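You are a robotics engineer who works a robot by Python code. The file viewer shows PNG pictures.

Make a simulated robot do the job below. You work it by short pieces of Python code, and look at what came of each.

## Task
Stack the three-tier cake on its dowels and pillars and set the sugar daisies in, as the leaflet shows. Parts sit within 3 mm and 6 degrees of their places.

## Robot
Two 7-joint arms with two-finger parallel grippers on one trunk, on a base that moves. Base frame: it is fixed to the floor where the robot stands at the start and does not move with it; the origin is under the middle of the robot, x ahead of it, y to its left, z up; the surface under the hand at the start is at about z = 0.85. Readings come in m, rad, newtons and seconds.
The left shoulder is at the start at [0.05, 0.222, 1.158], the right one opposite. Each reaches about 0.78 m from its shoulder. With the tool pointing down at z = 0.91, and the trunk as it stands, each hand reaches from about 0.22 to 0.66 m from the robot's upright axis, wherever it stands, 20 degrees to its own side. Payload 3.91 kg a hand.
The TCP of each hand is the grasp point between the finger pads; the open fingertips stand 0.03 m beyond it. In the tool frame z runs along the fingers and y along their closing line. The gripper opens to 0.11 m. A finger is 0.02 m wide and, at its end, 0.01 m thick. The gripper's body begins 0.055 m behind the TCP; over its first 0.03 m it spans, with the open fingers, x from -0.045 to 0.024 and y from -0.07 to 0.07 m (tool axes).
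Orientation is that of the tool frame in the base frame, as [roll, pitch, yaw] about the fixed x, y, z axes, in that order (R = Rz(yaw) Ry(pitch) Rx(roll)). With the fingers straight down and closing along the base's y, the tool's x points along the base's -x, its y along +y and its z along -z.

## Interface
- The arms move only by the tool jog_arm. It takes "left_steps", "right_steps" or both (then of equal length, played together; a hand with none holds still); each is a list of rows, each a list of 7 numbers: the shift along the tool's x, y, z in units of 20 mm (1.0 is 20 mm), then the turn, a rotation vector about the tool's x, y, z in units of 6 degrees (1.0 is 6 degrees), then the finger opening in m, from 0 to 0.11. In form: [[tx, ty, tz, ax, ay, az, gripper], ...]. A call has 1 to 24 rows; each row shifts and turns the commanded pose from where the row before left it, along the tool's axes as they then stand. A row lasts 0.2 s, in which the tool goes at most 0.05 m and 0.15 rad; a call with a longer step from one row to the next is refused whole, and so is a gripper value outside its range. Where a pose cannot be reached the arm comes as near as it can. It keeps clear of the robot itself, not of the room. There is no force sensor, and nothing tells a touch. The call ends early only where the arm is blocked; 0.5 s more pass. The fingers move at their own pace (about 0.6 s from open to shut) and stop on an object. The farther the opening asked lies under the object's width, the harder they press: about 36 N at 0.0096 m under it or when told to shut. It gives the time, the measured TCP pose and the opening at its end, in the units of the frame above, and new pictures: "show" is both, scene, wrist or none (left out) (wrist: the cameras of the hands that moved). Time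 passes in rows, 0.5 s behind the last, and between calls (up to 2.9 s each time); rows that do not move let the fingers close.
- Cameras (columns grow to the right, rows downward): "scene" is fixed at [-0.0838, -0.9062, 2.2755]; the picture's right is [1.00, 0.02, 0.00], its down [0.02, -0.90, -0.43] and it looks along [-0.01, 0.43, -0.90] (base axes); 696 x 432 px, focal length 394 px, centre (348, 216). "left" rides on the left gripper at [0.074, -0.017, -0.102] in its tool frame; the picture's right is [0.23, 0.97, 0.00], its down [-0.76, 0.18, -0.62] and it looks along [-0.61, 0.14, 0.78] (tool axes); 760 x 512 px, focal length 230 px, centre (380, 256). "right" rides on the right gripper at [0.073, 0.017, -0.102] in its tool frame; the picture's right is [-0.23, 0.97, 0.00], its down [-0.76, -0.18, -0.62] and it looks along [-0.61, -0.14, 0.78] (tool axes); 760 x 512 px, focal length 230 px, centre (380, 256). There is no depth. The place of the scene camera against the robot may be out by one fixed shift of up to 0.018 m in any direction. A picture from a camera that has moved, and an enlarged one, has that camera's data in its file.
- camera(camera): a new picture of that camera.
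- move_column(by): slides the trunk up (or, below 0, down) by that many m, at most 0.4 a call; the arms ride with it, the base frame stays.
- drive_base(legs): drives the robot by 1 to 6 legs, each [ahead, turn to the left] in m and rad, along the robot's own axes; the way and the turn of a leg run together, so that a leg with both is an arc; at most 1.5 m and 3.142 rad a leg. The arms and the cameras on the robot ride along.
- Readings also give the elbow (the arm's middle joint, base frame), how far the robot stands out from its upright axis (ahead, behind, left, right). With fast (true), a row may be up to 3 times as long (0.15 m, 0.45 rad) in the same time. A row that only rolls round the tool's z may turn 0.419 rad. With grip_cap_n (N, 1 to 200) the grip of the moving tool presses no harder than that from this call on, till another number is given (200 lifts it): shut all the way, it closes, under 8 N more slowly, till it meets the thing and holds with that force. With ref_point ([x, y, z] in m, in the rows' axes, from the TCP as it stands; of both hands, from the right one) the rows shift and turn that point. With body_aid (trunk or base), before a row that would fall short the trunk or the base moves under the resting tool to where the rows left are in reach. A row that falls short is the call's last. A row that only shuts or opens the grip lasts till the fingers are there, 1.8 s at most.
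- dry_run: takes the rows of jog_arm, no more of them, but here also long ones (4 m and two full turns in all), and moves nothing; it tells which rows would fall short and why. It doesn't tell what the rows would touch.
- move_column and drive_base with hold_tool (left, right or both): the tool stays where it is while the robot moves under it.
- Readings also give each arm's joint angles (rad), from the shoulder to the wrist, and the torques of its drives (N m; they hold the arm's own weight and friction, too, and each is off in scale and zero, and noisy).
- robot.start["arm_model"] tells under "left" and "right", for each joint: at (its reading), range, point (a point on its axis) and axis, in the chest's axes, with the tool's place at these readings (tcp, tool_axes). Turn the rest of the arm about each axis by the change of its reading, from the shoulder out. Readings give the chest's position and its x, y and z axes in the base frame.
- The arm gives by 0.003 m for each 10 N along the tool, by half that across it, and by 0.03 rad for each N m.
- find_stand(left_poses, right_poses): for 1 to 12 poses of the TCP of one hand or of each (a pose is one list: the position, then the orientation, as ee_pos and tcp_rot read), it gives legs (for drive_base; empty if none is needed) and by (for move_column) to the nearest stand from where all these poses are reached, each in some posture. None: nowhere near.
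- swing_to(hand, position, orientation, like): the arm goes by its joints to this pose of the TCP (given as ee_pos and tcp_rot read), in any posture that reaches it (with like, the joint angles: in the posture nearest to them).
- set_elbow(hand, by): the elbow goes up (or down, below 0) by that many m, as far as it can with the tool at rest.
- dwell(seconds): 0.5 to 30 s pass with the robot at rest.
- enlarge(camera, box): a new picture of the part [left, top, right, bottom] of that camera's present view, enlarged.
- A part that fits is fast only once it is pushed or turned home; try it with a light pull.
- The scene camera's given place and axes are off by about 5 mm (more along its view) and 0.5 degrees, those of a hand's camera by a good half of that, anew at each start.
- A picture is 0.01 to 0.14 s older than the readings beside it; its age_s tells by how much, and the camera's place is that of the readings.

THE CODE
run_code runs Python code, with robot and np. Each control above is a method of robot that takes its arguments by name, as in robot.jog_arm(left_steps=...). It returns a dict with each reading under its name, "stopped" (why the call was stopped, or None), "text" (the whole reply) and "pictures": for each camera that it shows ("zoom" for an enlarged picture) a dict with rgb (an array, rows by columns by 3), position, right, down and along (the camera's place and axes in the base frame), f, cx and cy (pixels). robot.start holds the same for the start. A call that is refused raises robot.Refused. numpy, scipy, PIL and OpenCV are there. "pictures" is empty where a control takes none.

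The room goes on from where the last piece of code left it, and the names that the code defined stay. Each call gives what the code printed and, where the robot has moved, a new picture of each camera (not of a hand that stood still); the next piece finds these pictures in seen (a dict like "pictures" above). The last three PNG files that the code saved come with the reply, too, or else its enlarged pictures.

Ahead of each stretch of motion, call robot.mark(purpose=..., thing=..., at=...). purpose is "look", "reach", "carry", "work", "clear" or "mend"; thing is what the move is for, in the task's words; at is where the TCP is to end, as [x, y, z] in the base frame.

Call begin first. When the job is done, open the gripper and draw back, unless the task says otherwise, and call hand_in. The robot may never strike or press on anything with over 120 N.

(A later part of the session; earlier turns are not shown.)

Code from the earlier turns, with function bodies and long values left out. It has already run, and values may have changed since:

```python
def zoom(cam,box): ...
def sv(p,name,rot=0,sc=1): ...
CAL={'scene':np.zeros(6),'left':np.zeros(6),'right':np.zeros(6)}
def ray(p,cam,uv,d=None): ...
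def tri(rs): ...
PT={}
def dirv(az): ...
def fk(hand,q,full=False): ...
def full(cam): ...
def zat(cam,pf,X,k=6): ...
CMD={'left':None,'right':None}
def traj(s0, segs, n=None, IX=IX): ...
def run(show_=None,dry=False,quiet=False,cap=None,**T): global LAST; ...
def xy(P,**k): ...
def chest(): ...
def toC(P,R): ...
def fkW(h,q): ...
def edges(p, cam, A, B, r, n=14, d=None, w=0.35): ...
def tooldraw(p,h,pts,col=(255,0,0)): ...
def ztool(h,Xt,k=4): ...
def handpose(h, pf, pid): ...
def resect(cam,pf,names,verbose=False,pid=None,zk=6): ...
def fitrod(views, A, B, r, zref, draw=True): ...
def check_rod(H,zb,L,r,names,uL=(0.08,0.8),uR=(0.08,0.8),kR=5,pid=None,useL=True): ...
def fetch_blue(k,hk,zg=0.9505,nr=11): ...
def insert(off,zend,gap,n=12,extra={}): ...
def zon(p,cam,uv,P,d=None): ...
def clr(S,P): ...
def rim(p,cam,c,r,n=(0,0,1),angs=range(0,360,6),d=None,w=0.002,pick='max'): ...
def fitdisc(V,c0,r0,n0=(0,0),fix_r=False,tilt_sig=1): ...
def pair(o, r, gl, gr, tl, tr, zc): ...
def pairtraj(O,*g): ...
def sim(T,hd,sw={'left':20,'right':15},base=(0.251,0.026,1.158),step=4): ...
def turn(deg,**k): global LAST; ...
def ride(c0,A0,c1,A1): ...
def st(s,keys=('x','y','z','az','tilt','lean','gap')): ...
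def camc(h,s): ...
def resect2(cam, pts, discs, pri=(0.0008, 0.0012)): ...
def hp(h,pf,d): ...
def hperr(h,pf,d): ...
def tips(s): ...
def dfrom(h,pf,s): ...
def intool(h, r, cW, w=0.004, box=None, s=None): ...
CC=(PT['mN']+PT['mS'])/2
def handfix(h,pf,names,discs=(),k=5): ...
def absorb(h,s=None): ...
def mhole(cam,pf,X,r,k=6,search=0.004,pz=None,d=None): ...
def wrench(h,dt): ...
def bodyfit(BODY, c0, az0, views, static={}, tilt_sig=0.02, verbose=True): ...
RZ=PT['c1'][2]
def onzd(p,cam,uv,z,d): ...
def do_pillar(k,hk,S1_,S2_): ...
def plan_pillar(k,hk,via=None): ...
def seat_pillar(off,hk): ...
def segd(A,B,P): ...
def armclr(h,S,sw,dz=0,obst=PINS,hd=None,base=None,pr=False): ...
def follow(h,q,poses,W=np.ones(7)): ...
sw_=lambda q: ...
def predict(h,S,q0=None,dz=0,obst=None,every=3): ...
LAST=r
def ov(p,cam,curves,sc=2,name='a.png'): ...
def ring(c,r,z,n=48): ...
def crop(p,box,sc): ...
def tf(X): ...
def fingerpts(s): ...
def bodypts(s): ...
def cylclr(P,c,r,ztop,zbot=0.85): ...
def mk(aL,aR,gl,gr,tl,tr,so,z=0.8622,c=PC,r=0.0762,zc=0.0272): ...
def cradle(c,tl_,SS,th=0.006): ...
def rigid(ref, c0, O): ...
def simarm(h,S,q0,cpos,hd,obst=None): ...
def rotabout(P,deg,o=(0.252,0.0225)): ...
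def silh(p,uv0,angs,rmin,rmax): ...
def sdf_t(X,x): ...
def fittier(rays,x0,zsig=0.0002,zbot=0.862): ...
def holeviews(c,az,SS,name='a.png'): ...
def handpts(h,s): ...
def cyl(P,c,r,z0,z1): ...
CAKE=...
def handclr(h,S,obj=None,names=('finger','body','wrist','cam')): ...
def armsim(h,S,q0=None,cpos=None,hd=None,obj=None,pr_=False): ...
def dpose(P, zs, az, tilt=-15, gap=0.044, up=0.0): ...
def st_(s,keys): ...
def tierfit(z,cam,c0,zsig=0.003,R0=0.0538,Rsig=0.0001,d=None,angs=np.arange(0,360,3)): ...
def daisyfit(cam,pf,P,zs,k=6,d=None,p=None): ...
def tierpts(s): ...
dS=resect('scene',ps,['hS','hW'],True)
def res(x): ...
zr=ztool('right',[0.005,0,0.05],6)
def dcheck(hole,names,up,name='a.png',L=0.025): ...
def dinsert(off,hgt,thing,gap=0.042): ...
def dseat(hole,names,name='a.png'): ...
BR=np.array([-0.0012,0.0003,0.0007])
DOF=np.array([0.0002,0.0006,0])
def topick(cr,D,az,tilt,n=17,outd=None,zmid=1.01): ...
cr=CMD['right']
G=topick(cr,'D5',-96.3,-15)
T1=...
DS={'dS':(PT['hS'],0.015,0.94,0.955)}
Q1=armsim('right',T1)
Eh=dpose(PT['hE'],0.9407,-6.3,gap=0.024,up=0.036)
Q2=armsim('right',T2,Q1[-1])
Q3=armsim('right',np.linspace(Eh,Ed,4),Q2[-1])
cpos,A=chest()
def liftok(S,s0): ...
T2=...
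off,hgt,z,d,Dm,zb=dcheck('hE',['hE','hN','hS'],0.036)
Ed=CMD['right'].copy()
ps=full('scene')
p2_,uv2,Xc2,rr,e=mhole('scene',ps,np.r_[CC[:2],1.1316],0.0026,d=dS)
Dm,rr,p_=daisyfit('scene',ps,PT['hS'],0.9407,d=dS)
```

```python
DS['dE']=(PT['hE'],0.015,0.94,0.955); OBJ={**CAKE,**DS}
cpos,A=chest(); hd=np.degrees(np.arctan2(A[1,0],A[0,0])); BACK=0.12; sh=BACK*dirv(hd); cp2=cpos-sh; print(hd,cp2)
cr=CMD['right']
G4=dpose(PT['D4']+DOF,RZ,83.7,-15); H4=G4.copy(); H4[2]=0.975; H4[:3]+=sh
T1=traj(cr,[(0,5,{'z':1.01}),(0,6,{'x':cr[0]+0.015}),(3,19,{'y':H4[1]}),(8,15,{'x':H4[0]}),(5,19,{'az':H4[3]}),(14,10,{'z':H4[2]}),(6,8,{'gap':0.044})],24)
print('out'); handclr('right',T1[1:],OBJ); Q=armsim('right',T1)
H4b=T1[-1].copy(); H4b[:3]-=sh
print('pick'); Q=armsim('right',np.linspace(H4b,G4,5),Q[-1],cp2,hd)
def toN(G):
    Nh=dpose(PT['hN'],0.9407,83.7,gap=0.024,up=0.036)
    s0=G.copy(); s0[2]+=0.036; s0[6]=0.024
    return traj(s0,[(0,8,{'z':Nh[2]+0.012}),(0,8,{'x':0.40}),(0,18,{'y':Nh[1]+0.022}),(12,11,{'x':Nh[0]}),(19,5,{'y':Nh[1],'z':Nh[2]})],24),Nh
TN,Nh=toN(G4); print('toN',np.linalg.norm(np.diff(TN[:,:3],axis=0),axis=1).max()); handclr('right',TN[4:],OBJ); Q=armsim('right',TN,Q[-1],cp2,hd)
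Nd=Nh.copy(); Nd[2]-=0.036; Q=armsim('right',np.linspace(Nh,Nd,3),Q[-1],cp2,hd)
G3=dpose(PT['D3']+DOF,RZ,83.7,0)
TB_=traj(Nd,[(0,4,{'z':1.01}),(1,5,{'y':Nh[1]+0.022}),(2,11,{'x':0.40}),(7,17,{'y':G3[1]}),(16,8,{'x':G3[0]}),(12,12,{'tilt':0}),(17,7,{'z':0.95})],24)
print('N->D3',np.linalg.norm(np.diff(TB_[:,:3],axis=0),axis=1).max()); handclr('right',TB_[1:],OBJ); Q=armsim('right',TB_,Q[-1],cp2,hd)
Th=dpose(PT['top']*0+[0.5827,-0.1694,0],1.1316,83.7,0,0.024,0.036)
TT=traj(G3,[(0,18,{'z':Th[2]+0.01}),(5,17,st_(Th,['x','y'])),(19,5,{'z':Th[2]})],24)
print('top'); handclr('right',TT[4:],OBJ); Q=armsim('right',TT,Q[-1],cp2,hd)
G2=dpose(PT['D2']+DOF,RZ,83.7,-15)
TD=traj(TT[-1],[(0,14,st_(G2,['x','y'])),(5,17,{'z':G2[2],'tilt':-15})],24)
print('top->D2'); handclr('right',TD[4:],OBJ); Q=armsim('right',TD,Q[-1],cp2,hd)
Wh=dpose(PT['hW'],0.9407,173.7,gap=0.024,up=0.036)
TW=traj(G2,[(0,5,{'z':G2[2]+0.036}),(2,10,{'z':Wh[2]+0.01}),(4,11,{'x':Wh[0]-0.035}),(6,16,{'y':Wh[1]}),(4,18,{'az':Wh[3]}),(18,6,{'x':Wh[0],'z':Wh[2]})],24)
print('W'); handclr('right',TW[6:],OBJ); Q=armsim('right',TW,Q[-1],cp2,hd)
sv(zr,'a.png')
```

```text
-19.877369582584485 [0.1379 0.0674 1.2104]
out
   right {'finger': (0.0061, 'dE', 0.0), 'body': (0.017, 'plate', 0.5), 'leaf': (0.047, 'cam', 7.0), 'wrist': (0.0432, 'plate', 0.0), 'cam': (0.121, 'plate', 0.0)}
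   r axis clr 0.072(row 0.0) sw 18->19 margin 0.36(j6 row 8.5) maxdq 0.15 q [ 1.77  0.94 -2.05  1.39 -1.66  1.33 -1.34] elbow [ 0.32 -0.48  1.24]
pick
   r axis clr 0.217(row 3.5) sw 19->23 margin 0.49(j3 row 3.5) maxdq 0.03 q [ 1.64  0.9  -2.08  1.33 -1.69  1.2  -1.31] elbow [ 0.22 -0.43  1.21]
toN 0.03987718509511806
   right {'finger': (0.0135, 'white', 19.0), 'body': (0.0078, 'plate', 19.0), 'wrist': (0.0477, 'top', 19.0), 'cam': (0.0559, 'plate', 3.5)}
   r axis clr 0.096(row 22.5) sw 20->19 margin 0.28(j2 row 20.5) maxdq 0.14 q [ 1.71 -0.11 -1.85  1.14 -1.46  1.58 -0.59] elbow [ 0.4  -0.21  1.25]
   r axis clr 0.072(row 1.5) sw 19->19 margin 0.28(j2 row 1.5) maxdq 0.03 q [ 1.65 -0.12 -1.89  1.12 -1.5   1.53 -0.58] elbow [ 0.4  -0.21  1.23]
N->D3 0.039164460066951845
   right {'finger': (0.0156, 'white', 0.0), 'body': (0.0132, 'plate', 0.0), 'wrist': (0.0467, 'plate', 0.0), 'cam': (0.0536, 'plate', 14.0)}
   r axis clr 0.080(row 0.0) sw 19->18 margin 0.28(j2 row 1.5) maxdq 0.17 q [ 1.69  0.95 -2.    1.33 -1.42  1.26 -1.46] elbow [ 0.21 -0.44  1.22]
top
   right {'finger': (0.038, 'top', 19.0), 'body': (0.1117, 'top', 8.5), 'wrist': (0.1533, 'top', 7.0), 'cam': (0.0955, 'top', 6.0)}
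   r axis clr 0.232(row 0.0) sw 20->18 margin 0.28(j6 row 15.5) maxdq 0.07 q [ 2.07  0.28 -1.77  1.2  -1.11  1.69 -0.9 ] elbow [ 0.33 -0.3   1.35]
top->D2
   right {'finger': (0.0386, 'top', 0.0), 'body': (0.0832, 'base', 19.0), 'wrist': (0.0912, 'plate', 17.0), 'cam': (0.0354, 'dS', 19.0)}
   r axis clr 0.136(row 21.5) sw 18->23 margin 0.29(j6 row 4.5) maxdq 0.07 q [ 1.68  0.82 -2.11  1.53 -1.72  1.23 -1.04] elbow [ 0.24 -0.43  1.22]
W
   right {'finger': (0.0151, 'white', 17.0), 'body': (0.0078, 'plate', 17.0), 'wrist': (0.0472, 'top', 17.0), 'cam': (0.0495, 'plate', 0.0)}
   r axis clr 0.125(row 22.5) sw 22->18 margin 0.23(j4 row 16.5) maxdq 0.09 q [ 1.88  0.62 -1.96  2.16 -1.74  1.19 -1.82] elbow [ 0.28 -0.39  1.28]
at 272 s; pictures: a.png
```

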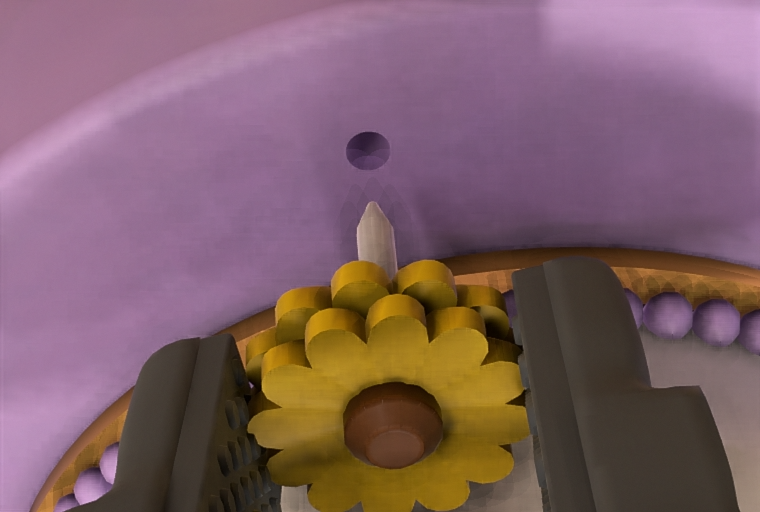

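```python
assert run(right=T1,dry=True)
robot.mark(purpose='reach',thing='sugar daisy',at=[float(v) for v in G4[:3]])
run(right=T1)
r_=turn(0,ahead=-BACK); ride(*r_)
pr=full('right'); ps=full('scene'); pl=full('left')
Dm,rr,p_=daisyfit('right',pr,PT['D4'],RZ); sR=hp('right',p_,CAL['right']); print(Dm,rr,'rec',PT['D4'],'hand',sR,'true-cmd',(sR-CMD['right'])[:6])
for k in ('D3','D2'):
    print(k,(daisyfit('right',pr,PT[k],RZ)[0]-PT[k])[:2]*1e3)
sv(zoom('scene',[465,140,580,260]),'a.png',0,2)
```

```text
dry 24 every row is in reach
t277.4 right cmd [  0.5933  -0.5346   0.975   83.7    -15.       0.       0.044 ] err mm [-1.4  0.3  0.2] deg [-0.11  0.16  0.03] gap 0.0438 q [ 1.77  0.94 -2.06  1.4  -1.66  1.33 -1.34] chestz 1.2106
stopped None chest [0.1404 0.0676 1.2112] -19.98065894661
t279.1 left cmd [  0.5503   0.2299   1.19   257.8894  42.       0.       0.11  ] err mm [-3.9 -0.1  0.2] deg [ 0.07 -0.06  0.32] gap 0.1099 q [ 2.15  1.59 -1.71  2.02 -0.8   1.5  -0.86] chestz 1.2112
t279.1 right cmd [  0.4822  -0.4945   0.975   83.5894 -15.       0.       0.044 ] err mm [-2.  -0.9  1.1] deg [-0.22  0.05  0.03] gap 0.0438 q [ 1.77  0.94 -2.05  1.39 -1.66  1.33 -1.34] chestz 1.2112
[ 0.4785 -0.5009  0.8931] 0.0049239886302284794 rec [ 0.4795 -0.5013  0.8927] hand [  0.4809  -0.4937   0.9759  83.4132 -14.8047   0.0207   0.044 ] true-cmd [-0.0013  0.0007  0.0009 -0.1762  0.1953  0.0207]
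D3 [-0.9961  0.4098]
D2 [-0.9399  0.4626]
at 279 s; pictures: scene, right, left, a.png
```

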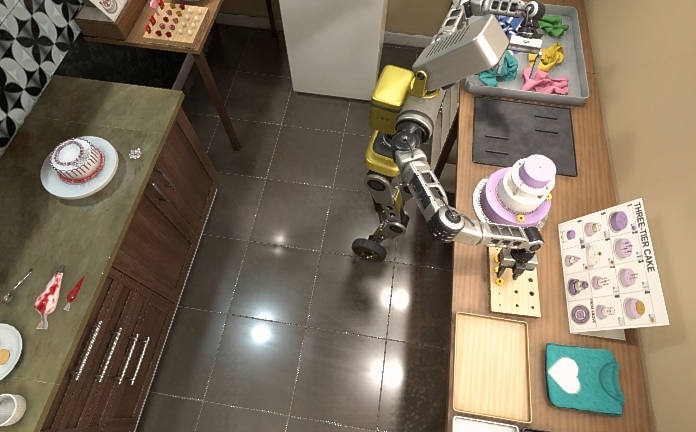

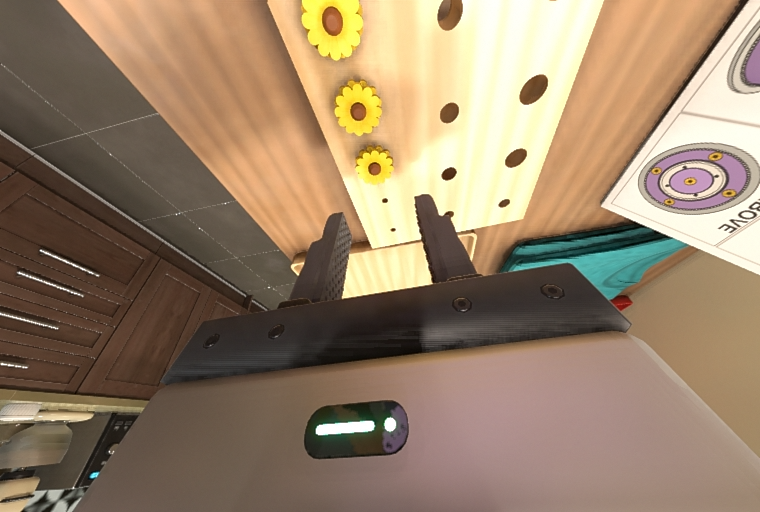

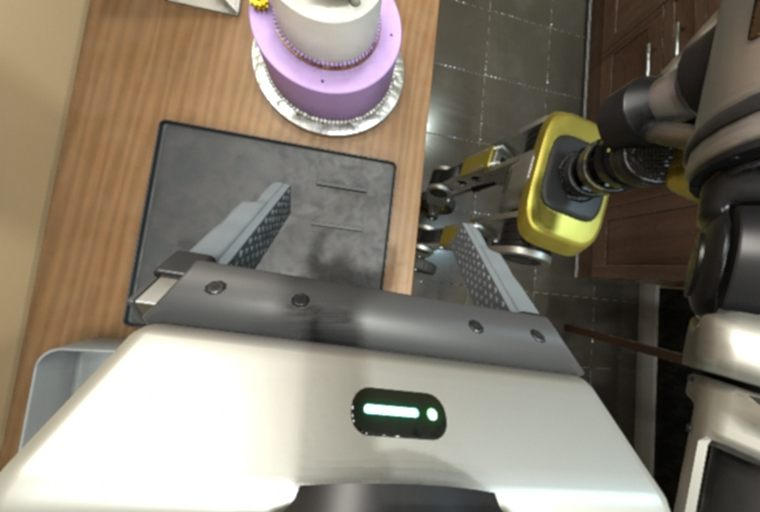

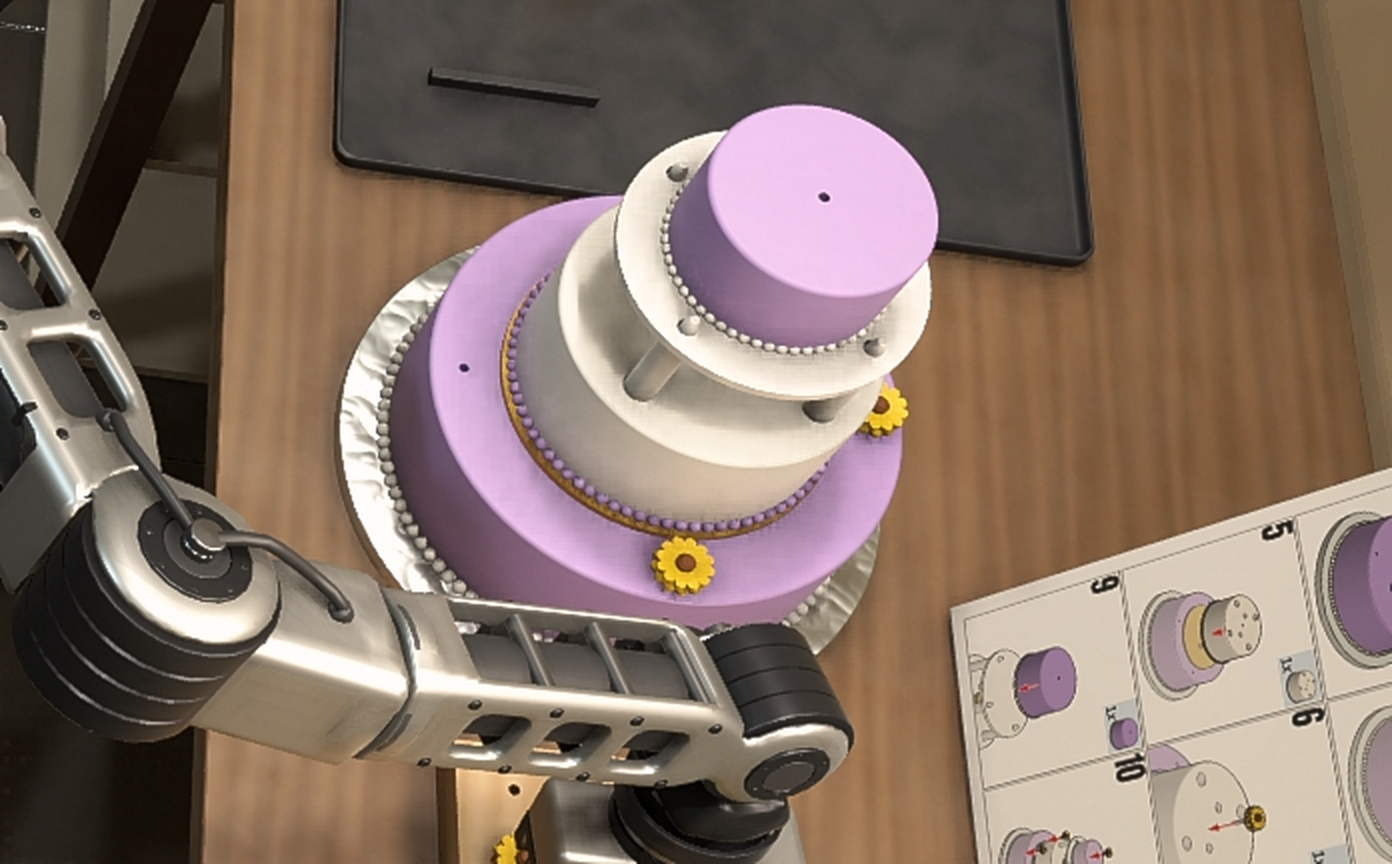

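```python
for k in ('hS','hE'):
    Dk,rr,_=daisyfit('scene',ps,PT[k],0.9407,d=dS); print(k,(Dk-PT[k])[:2]*1e3,rr)
cr=CMD['right']; BR2=(sR-cr)[:3]
G=dpose(Dm,RZ,83.7,-15); G[:3]-=BR2; G[2]+=0.0003
T1=traj(cr,[(0,4,st_(G,['x','y','az'])),(0,8,{'z':G[2]}),(9,1,{'gap':0.024})],11)
Nh=dpose(PT['hN'],0.9407,83.7,gap=0.024,up=0.036); Nh[:3]-=np.array([-0.0005,0.0007,0.0007])
TN=traj(T1[-1],[(0,5,{'z':G[2]+0.036}),(2,10,{'z':Nh[2]+0.012}),(4,8,{'x':0.40}),(4,18,{'y':Nh[1]+0.022}),(16,11,{'x':Nh[0]}),(23,5,{'y':Nh[1],'z':Nh[2]})],28)
assert liftok(TN,T1[-1]); handclr('right',TN[8:],OBJ)
robot.mark(purpose='reach',thing='sugar daisy',at=[float(v) for v in G[:3]])
run(right=T1)
assert 0.026<LAST['right_finger_gap']<0.031
assert run(right=TN,dry=True)
robot.mark(purpose='carry',thing='sugar daisy (north hole)',at=[float(v) for v in Nh[:3]])
run(right=TN[:4]); run(right=TN[4:])
off,hgt,z,d,Dm,zb=dcheck('hN',['hN','hW'],0.036,L=0.0265)
print(LAST['right_elbow'],LAST['right_joint torques']); Ed=CMD['right'].copy(); Ed[2]-=0.036; armsim('right',np.linspace(CMD['right'],Ed,4))
sv(zoom('scene',[465,130,600,250]),'b.png'); pl=full('left'); sv(zat('left',pl,PT['hN']+[0,0,0.02],5),'c.png')
```

```text
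hS [-0.6679 -1.1543] 0.004308576628335473
hE [ 0.4297 -0.8038] 0.0037355997390375465
   right {'finger': (0.0128, 'white', 19.0), 'body': (0.0072, 'plate', 19.0), 'wrist': (0.047, 'top', 19.0), 'cam': (0.0557, 'plate', 4.0)}
t281.6 right cmd [  0.4806  -0.4947   0.9136  83.7    -15.       0.       0.024 ] err mm [-1.8  0.9  0.7] deg [-0.22  0.05  0.03] gap 0.0278 q [ 1.63  0.91 -2.07  1.34 -1.7   1.2  -1.31] chestz 1.2106
dry 28 every row is in reach
t282.9 right cmd [  0.4806  -0.4947   0.953   83.7    -15.       0.       0.024 ] err mm [-0.9  0.1 -0.4] deg [-0.33  0.05  0.03] gap 0.0278 q [ 1.71  0.94 -2.04  1.38 -1.68  1.29 -1.33] chestz 1.2105
t288.1 right cmd [  0.5969  -0.0572   1.0096  83.7    -15.       0.       0.024 ] err mm [-1.6 -1.   1.8] deg [-0.22  0.05 -0.03] gap 0.0278 q [ 1.71 -0.1  -1.84  1.15 -1.47  1.59 -0.58] chestz 1.2097
right ['hN', 'hW'] d [ 0.8937 -0.2256 -1.19   -0.4813  0.7229 -0.8195] rms 0.33
right true-cmd [-0.16  0.55  1.32 -0.21  0.08 -0.09]
head underside above surface mm 36.6 offset mm [ 0.04 -1.13] in hand mm [-0.27 -1.04] brown r 0.005 hole r 0.0028
[0.402, -0.2115, 1.2438] [12.5, 2.83, 7.57, -1.55, -0.09, 0.15, 0.1]
   r axis clr 0.070(row 2.5) sw 18->18 margin 0.28(j2 row 2.5) maxdq 0.02 q [ 1.64 -0.12 -1.88  1.13 -1.51  1.54 -0.58] elbow [ 0.4  -0.21  1.23]
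at 288 s; pictures: scene, right, a.png, b.png, c.png
```

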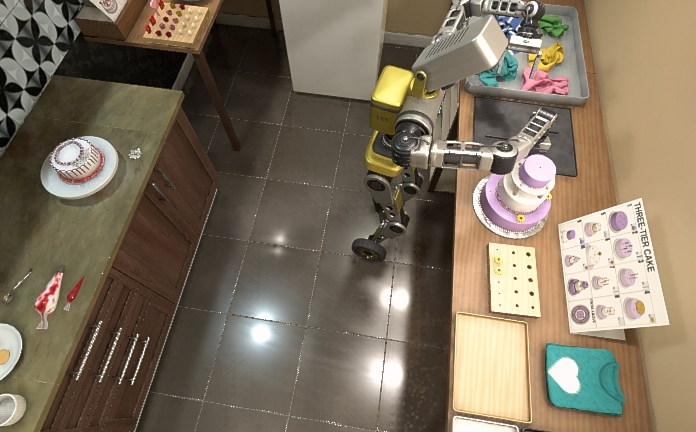

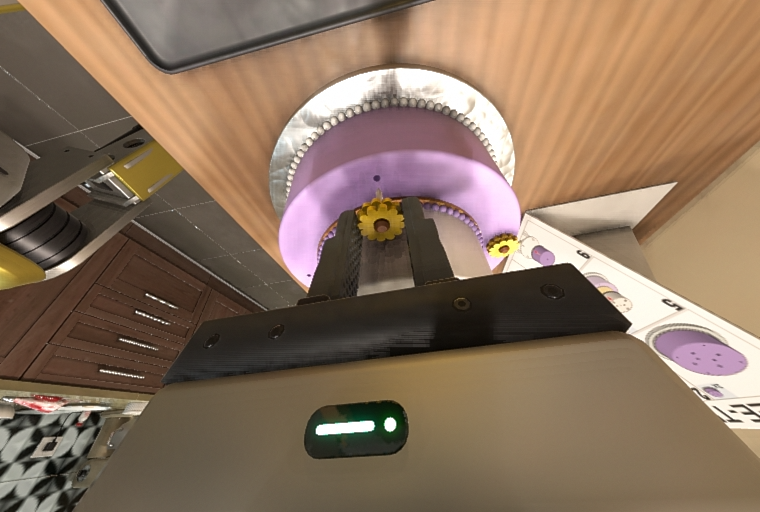

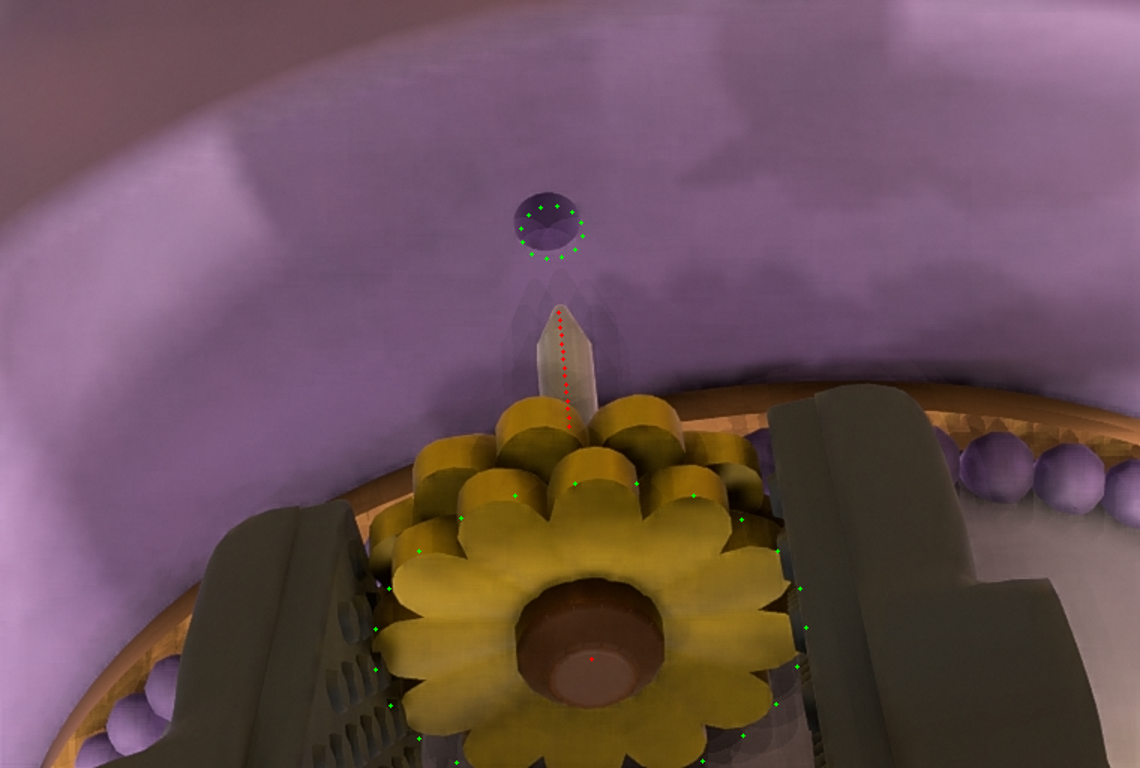

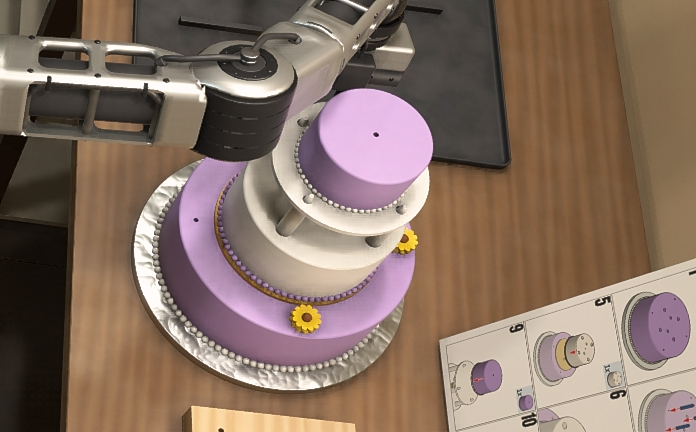

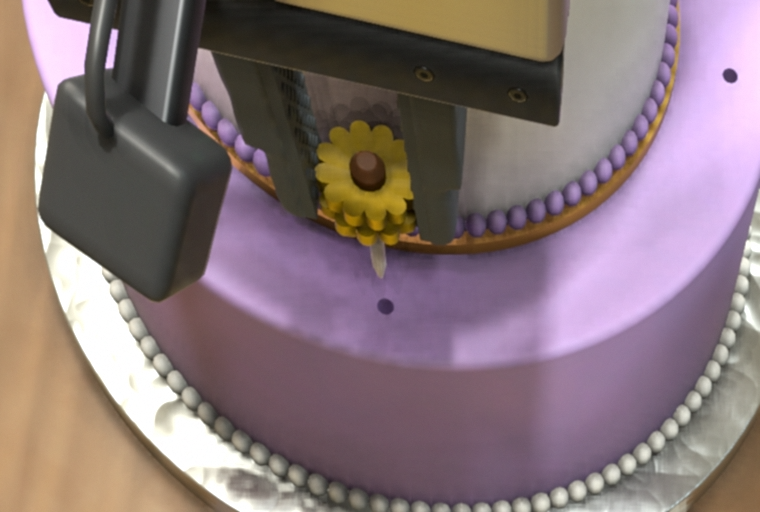

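```python
dinsert(np.array([0.0001,-0.0009]),hgt-0.0002,'sugar daisy (north hole)')
print(LAST['right_joint torques'])
dseat('hN',['hW'])
pl=full('left'); dL=resect('left',pl,['hW'],True); Dk,rr,p_=daisyfit('left',pl,PT['hN'],0.9407,d=dL); print('left view',(Dk-PT['hN'])[:2]*1e3,rr); sv(p_,'b.png')
```

```text
t290.6 right cmd [  0.5968  -0.0563   0.973   83.7    -15.       0.       0.042 ] err mm [-0.4  0.4  3.5] deg [-0.22  0.05  0.03] gap 0.0421 q [ 1.65 -0.12 -1.88  1.13 -1.51  1.54 -0.58] chestz 1.2097
[12.74, 1.71, 7.6, -1.61, -0.06, 0.18, 0.05]
right [] d [0. 0. 0. 0. 0. 0.] rms 0.00
seated daisy - hole mm [0.62 1.33] brown r 0.0053
left ['hW'] d [ 0.3738  0.634   0.5813 -1.1048  0.3058  0.3409] rms 0.11
left view [-0.0295  0.8096] 0.005117980122476458
at 291 s; pictures: scene, right, a.png, b.png
```

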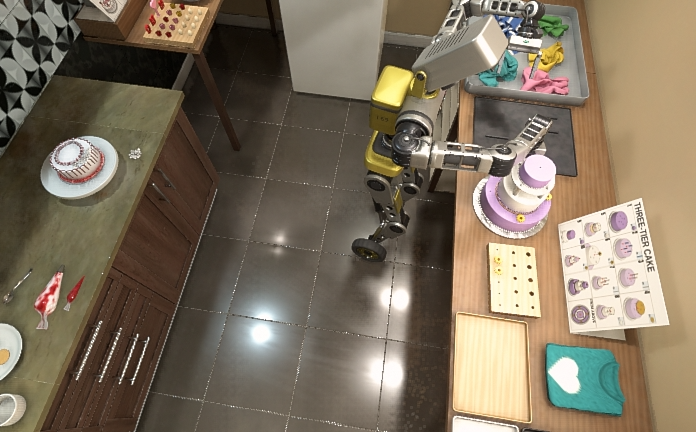

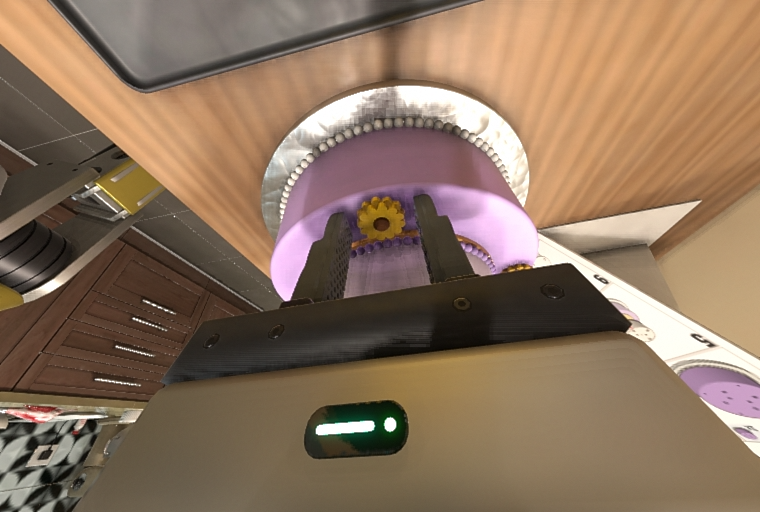

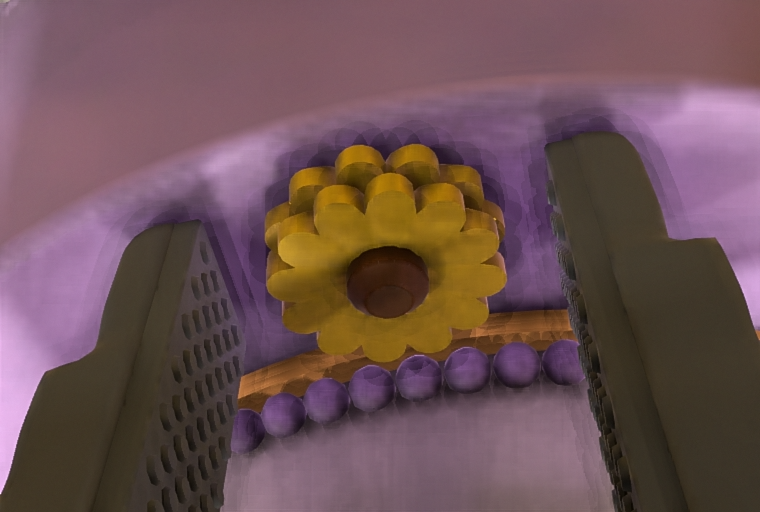

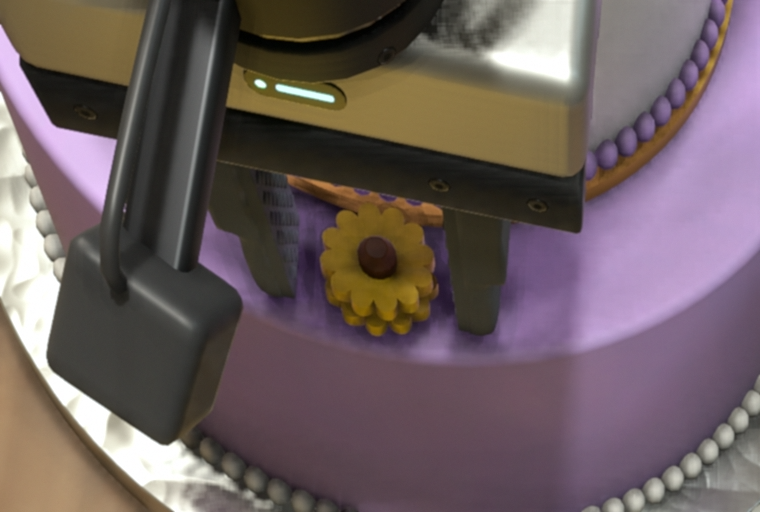

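```python
DS['dN']=(PT['hN'],0.015,0.94,0.955); OBJ={**CAKE,**DS}
PT['top']=np.array([0.5827,-0.1694,1.1316])
cr=CMD['right']; TLT=-9
G3=dpose(PT['D3']+np.array([-0.0010,0.0004,0]),RZ,83.7,TLT); G3[:3]-=BR2; G3[2]+=0.0003
H3=G3.copy(); H3[2]+=0.03
TB_=traj(cr,[(0,4,{'z':1.008}),(1,5,{'y':cr[1]+0.02}),(2,11,{'x':0.40}),(7,17,{'y':G3[1]}),(16,8,{'x':G3[0]}),(12,12,{'tilt':TLT}),(16,8,{'z':H3[2]}),(6,8,{'gap':0.044})],24)
handclr('right',TB_[1:],OBJ); Q=armsim('right',TB_)
Th=dpose(PT['top'],1.1316,83.7,TLT,0.024,0.036)
s0=G3.copy(); s0[6]=0.024
TT=traj(s0,[(0,5,{'z':s0[2]+0.036}),(1,16,{'z':Th[2]+0.008}),(6,17,st_(Th,['x','y'])),(19,5,{'z':Th[2]})],24)
print(liftok(TT,s0)); handclr('right',TT[6:],OBJ); Q=armsim('right',np.vstack([TB_[-1:],TT]),Q[-1])
stem=np.array([np.r_[s[:2],s[2]-0.062] for s in TT]); print('stem clr',min(cyl(stem,*o) for o in OBJ.values()))
sv(zr,'a.png')
```

```text
right {'finger': (0.0085, 'dN', 0.0), 'body': (0.0138, 'plate', 0.0), 'wrist': (0.0454, 'plate', 0.0), 'cam': (0.0494, 'plate', 14.5)}
   r axis clr 0.078(row 0.0) sw 18->19 margin 0.28(j2 row 0.5) maxdq 0.15 q [ 1.7   0.92 -2.04  1.43 -1.6   1.26 -1.29] elbow [ 0.22 -0.44  1.23]
True
   right {'finger': (0.038, 'top', 17.0), 'body': (0.1191, 'top', 17.0), 'wrist': (0.1626, 'top', 4.5), 'cam': (0.1001, 'top', 3.5)}
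   r axis clr 0.199(row 0.5) sw 20->20 margin 0.21(j6 row 16.5) maxdq 0.07 q [ 2.07  0.2  -1.77  1.18 -1.2   1.78 -0.87] elbow [ 0.34 -0.29  1.35]
stem clr 0.007194994868256366
at 291 s; pictures: a.png
```

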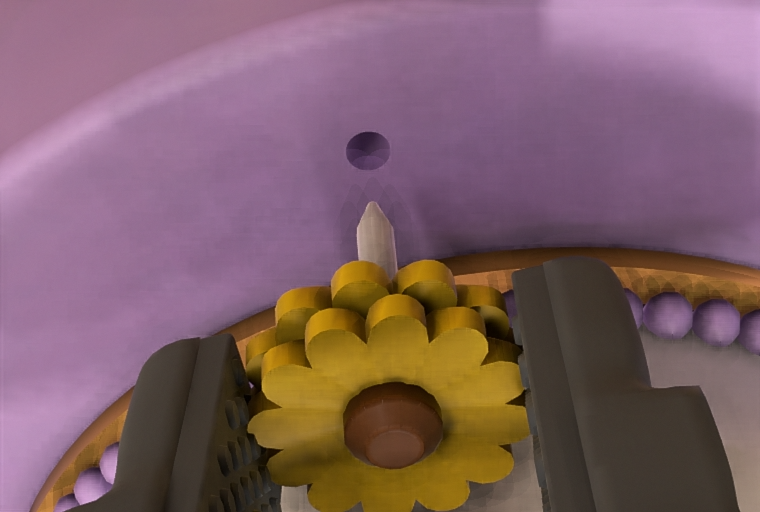

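```python
assert run(right=TB_,dry=True)
robot.mark(purpose='reach',thing='sugar daisy',at=[float(v) for v in G3[:3]])
run(right=TB_)
def dpick(D,az,tilt):
    pr=full('right'); Dm,rr,p_=daisyfit('right',pr,PT[D],RZ); sR=hp('right',p_,CAL['right']); cr=CMD['right']; b=(sR-cr)[:3]
    print(D,(Dm-PT[D])[:2]*1e3,rr,'bias',b*1e3)
    G=dpose(Dm,RZ,az,tilt); G[:2]-=b[:2]; G[2]-=0.5*b[2]+0.0003
    assert np.abs(G[:2]-cr[:2]).max()<0.004 and 0.004<rr<0.0056
    run(right=traj(cr,[(0,2,st_(G,['x','y'])),(0,5,{'z':G[2]}),(6,1,{'gap':0.024})],8))
    assert 0.026<LAST['right_finger_gap']<0.031
    return CMD['right'].copy()
s0=dpick('D3',83.7,TLT)
Th=dpose(PT['top'],1.1316,83.7,TLT,0.024,0.036); Th[:3]-=np.array([-0.0005,0.0005,0.0005])
TT=traj(s0,[(0,5,{'z':s0[2]+0.036}),(1,15,{'z':Th[2]+0.01}),(6,17,st_(Th,['x','y'])),(19,5,{'z':Th[2]})],24)
assert liftok(TT,s0) and run(right=TT,dry=True)
robot.mark(purpose='carry',thing='sugar daisy (top tier)',at=[float(v) for v in Th[:3]])
run(right=TT)
off,hgt,z,d,Dm,zb=dcheck('top',['top'],0.036,L=0.0265)
ps=full('scene'); zp=zat('scene',ps,PT['top'],10); sv(zp,'b.png')
```

```text
dry 24 every row is in reach
t295.7 right cmd [ 0.4845 -0.4557  0.9432 83.7    -9.      0.      0.044 ] err mm [-1.2  1.  -0.1] deg [ 0.01 -0.05  0.21] gap 0.0434 q [ 1.69  0.92 -2.03  1.43 -1.6   1.27 -1.29] chestz 1.2127
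D3 [0.067  2.0418] 0.004876569654664127 bias [-0.9393  2.5369 -1.4732]
t297.7 right cmd [ 0.4853 -0.4558  0.9143 83.7    -9.      0.      0.024 ] err mm [-1.9  0.5 -0.3] deg [-0.16  0.06  0.09] gap 0.0282 q [ 1.64  0.9  -2.06  1.4  -1.61  1.2  -1.28] chestz 1.213
dry 24 every row is in reach
t302.7 right cmd [ 0.5837 -0.1657  1.2003 83.7    -9.      0.      0.024 ] err mm [-0.9 -0.3  2.4] deg [-0.16  0.06  0.09] gap 0.0282 q [ 2.07  0.2  -1.77  1.18 -1.21  1.78 -0.87] chestz 1.2115
right ['top'] d [ 0.0325  2.1381  0.4247 -0.5679  0.014   0.0002] rms 0.09
right true-cmd [-0.13 -1.18  2.02 -0.13  0.01  0.24]
head underside above surface mm 37.5 offset mm [ 0.51 -1.32] in hand mm [0.16 0.36] brown r 0.0048 hole r 0.0027
at 303 s; pictures: scene, right, a.png, b.png
```

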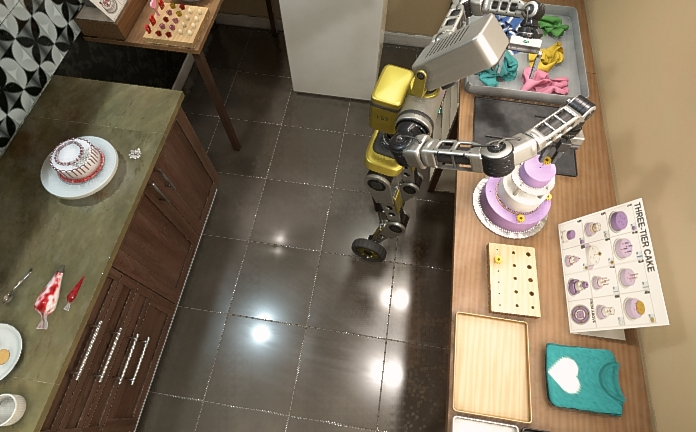

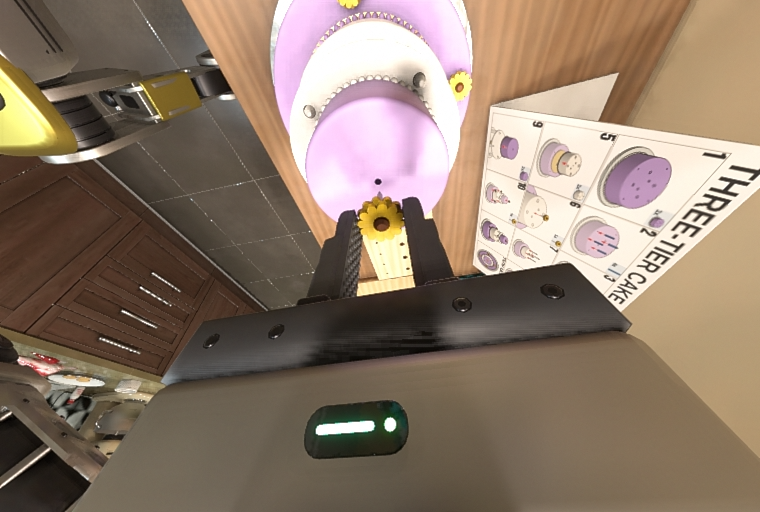

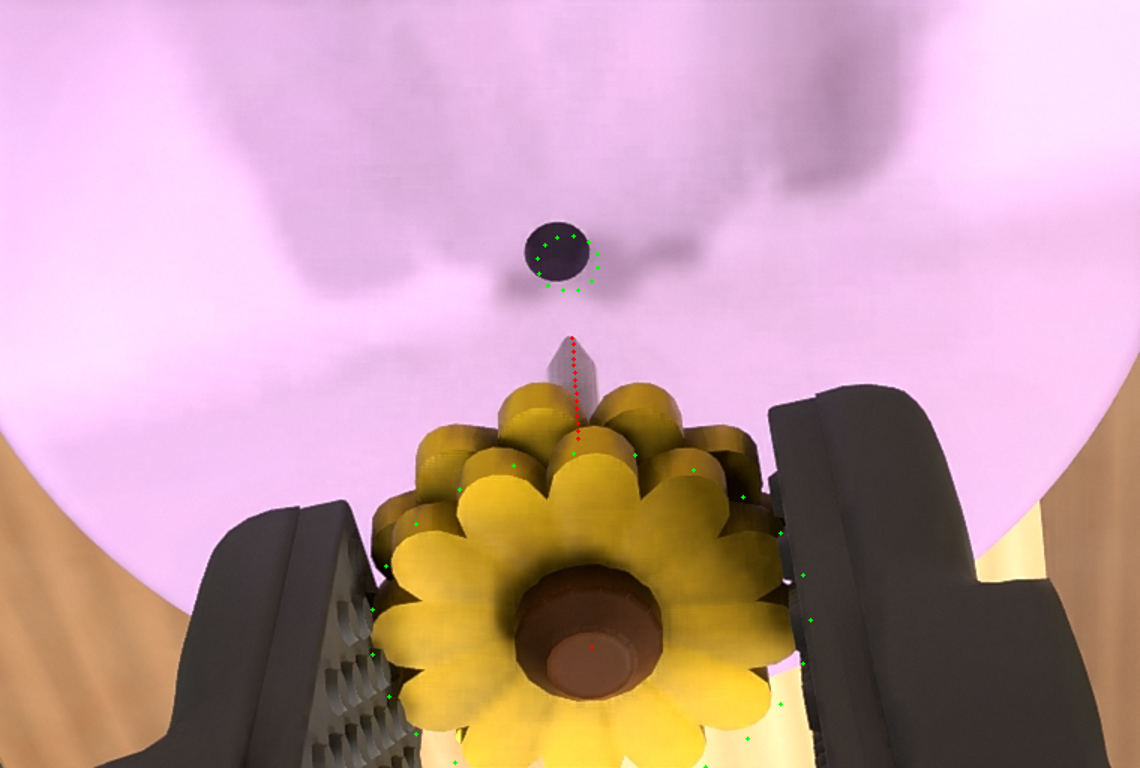

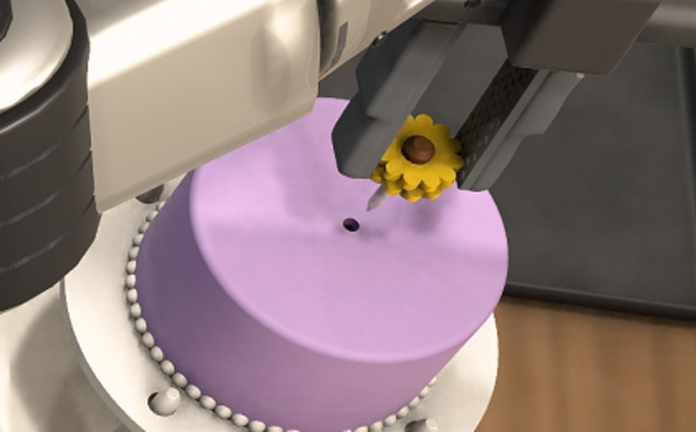

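```python
p2_,uv2,Hs,rr,e=mhole('scene',ps,PT['top'],0.0026,d=dS,pz=zp); print('hole (scene)',Hs)
pr=full('right'); zt=zoom('right',[280,50,480,240])
x,U,e=tierfit(zt,'right',PT['top'],zsig=0.003,d=d,angs=np.r_[np.arange(-25,30,2),np.arange(135,205,2)])
for nm,ur,us in (('tip',(572/1.5,339/1.5),(368.5,209.5)),('brown top',(591/1.5,665/1.5),(420.5,146.5))):
    ra,rb=ray(z,'right',ur,d),ray(zp,'scene',us,dS); X=tri([ra,rb]); print(nm,X,'- hole',(X-Hs)*1e3,'miss',np.linalg.norm(np.cross(X-ra[0],ra[1]/np.linalg.norm(ra[1])))*1e3)
sv(zt,'a.png',0,2)
```

```text
hole (scene) [ 0.5828 -0.1692  1.1316]
tier [ 0.5826 -0.1696  0.0538  0.0026  1.131 ] +- [0.05 0.17 0.1  0.3  0.37] n 57 inl 55
tip [ 0.5832 -0.1706  1.1434] - hole [ 0.362  -1.3744 11.7652] miss 0.032360653782173635
brown top [ 0.5827 -0.1713  1.1826] - hole [-0.0601 -2.0527 51.0015] miss 0.19766674211573293
at 303 s; pictures: a.png
```

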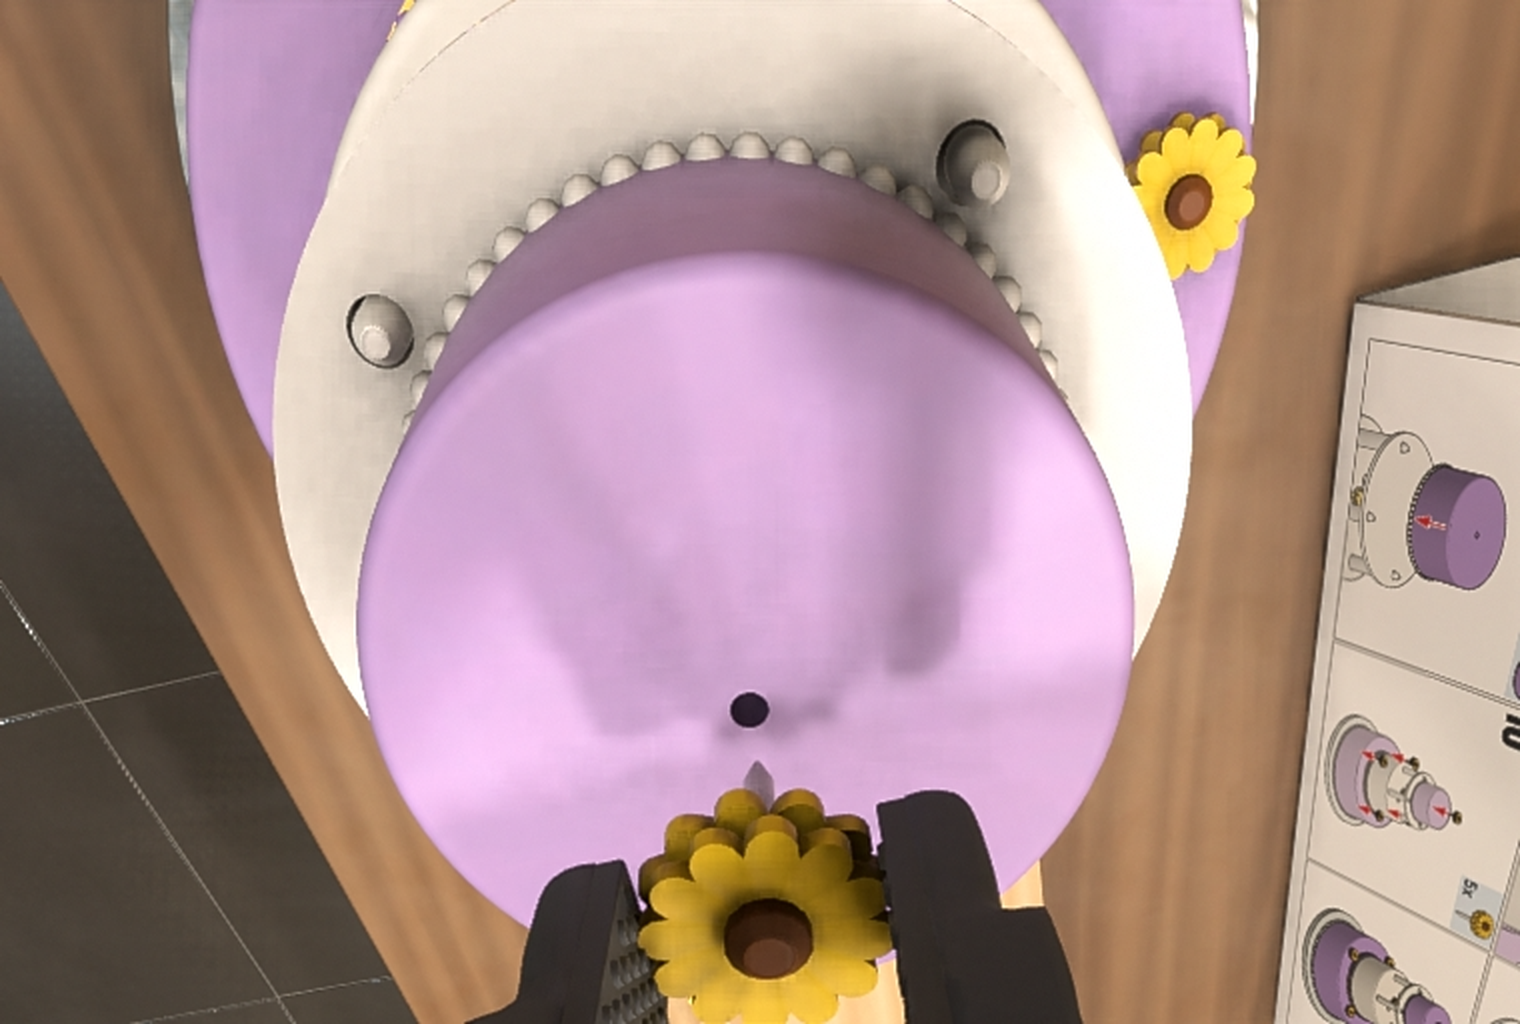

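```python
dinsert(np.array([0.0003,-0.0015]),0.0368,'sugar daisy (top tier)')
dseat('top',[])
ps=full('scene'); zp=zat('scene',ps,PT['top'],10); sv(zp,'b.png')
Dk,rr,_=daisyfit('scene',ps,PT['top'],1.1316,d=dS,p=zp); print((Dk-PT['top'])[:2]*1e3,rr)
```

```text
t305.2 right cmd [ 0.5834 -0.1642  1.1633 83.7    -9.      0.      0.042 ] err mm [-0.2 -1.1  1.5] deg [-0.16  0.06  0.09] gap 0.0421 q [ 2.03  0.22 -1.81  1.26 -1.22  1.7  -0.83] chestz 1.2112
right [] d [0. 0. 0. 0. 0. 0.] rms 0.00
seated daisy - hole mm [0.72 2.14] brown r 0.0046
[-0.3414 -1.3724] 0.004400678751672499
at 305 s; pictures: scene, right, a.png, b.png
```

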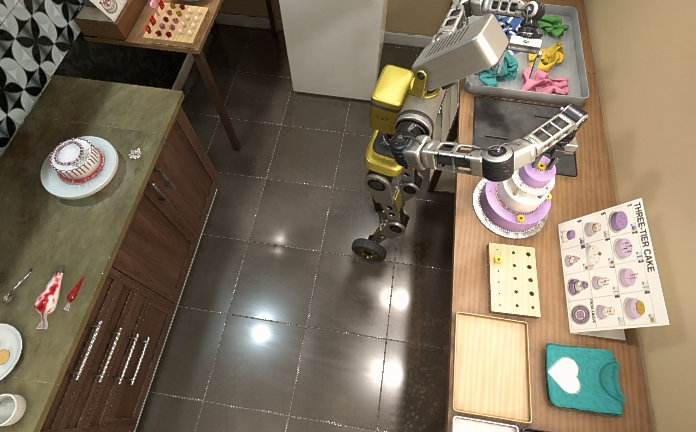

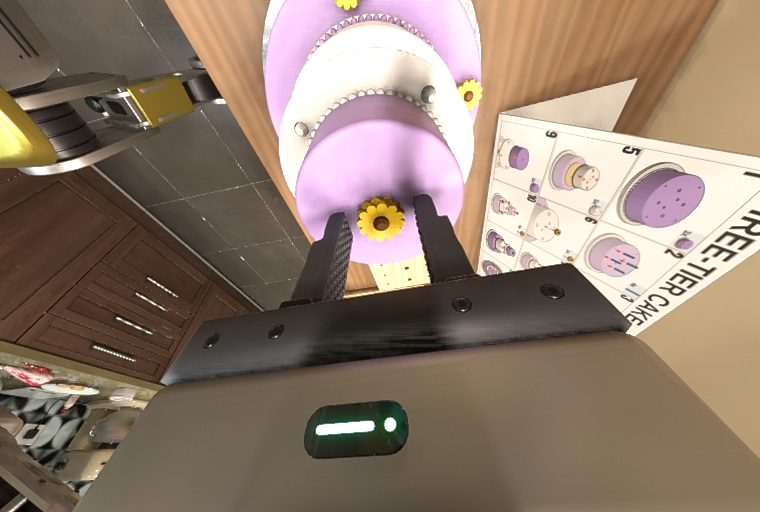

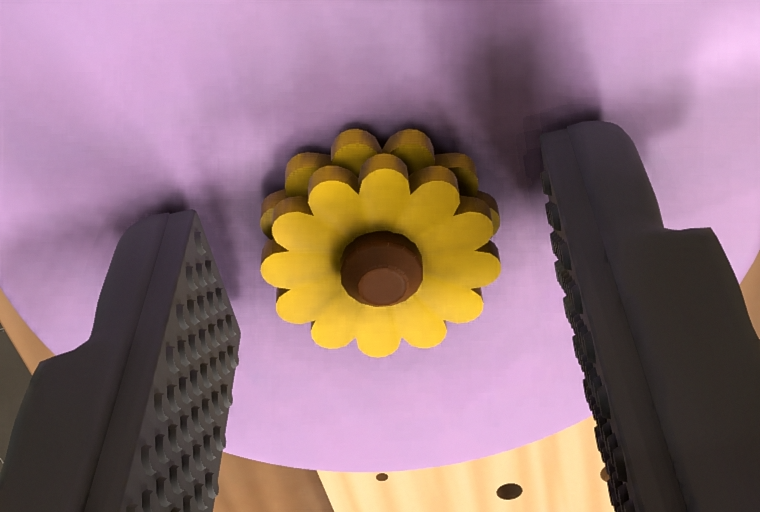

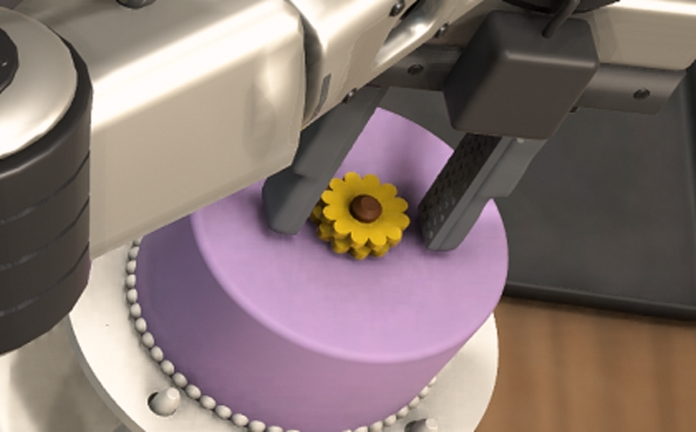

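```python
DS['dT']=(PT['top'],0.015,1.13,1.146); OBJ={**CAKE,**DS}
cr=CMD['right']
G2=dpose(PT['D2']+np.array([-0.0005,0.001,0]),RZ,83.7,-15); G2[:3]-=np.array([-0.0012,0.001,0.0003]); H2=G2.copy(); H2[2]+=0.03
TD=traj(cr,[(0,4,{'z':cr[2]+0.026}),(2,15,st_(G2,['x','y'])),(7,17,{'z':H2[2]}),(8,14,{'tilt':-15}),(6,8,{'gap':0.044})],24)
handclr('right',TD[1:],OBJ); Q=armsim('right',TD)
s0=G2.copy(); s0[6]=0.024
Wh=dpose(PT['hW'],0.9407,173.7,gap=0.024,up=0.036); Wh[:3]-=np.array([-0.0007,0.0003,0.0007])
def toW(s0): return traj(s0,[(0,5,{'z':s0[2]+0.036}),(2,10,{'z':Wh[2]+0.01}),(4,10,{'x':Wh[0]-0.03}),(6,16,{'y':Wh[1]}),(4,18,{'az':Wh[3]}),(18,6,{'x':Wh[0],'z':Wh[2]})],24)
TW=toW(s0); print(liftok(TW,s0)); handclr('right',TW[4:],OBJ); Q=armsim('right',np.vstack([TD[-1:],TW]),Q[-1])
stem=np.array([np.r_[s[:2]-0.007*dirv(s[3])[:2],s[2]-0.061] for s in TW]); print('stem clr',min(cyl(stem,*o) for o in OBJ.values()))
sv(zp,'a.png')
```

```text
right {'finger': (0.006, 'dT', 0.0), 'body': (0.0834, 'dT', 0.0), 'wrist': (0.099, 'plate', 22.0), 'cam': (0.0415, 'white', 22.0)}
   r axis clr 0.144(row 22.5) sw 21->21 margin 0.26(j6 row 2.5) maxdq 0.07 q [ 1.74  0.84 -2.1   1.57 -1.69  1.29 -1.05] elbow [ 0.24 -0.43  1.24]
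True
   right {'finger': (0.0127, 'white', 19.0), 'body': (0.0071, 'plate', 19.0), 'wrist': (0.0464, 'top', 19.0), 'cam': (0.0478, 'white', 0.0)}
   r axis clr 0.124(row 23.5) sw 22->18 margin 0.25(j4 row 17.5) maxdq 0.08 q [ 1.87  0.62 -1.96  2.16 -1.75  1.19 -1.81] elbow [ 0.29 -0.39  1.28]
stem clr 0.007865965239697403
at 305 s; pictures: a.png
```

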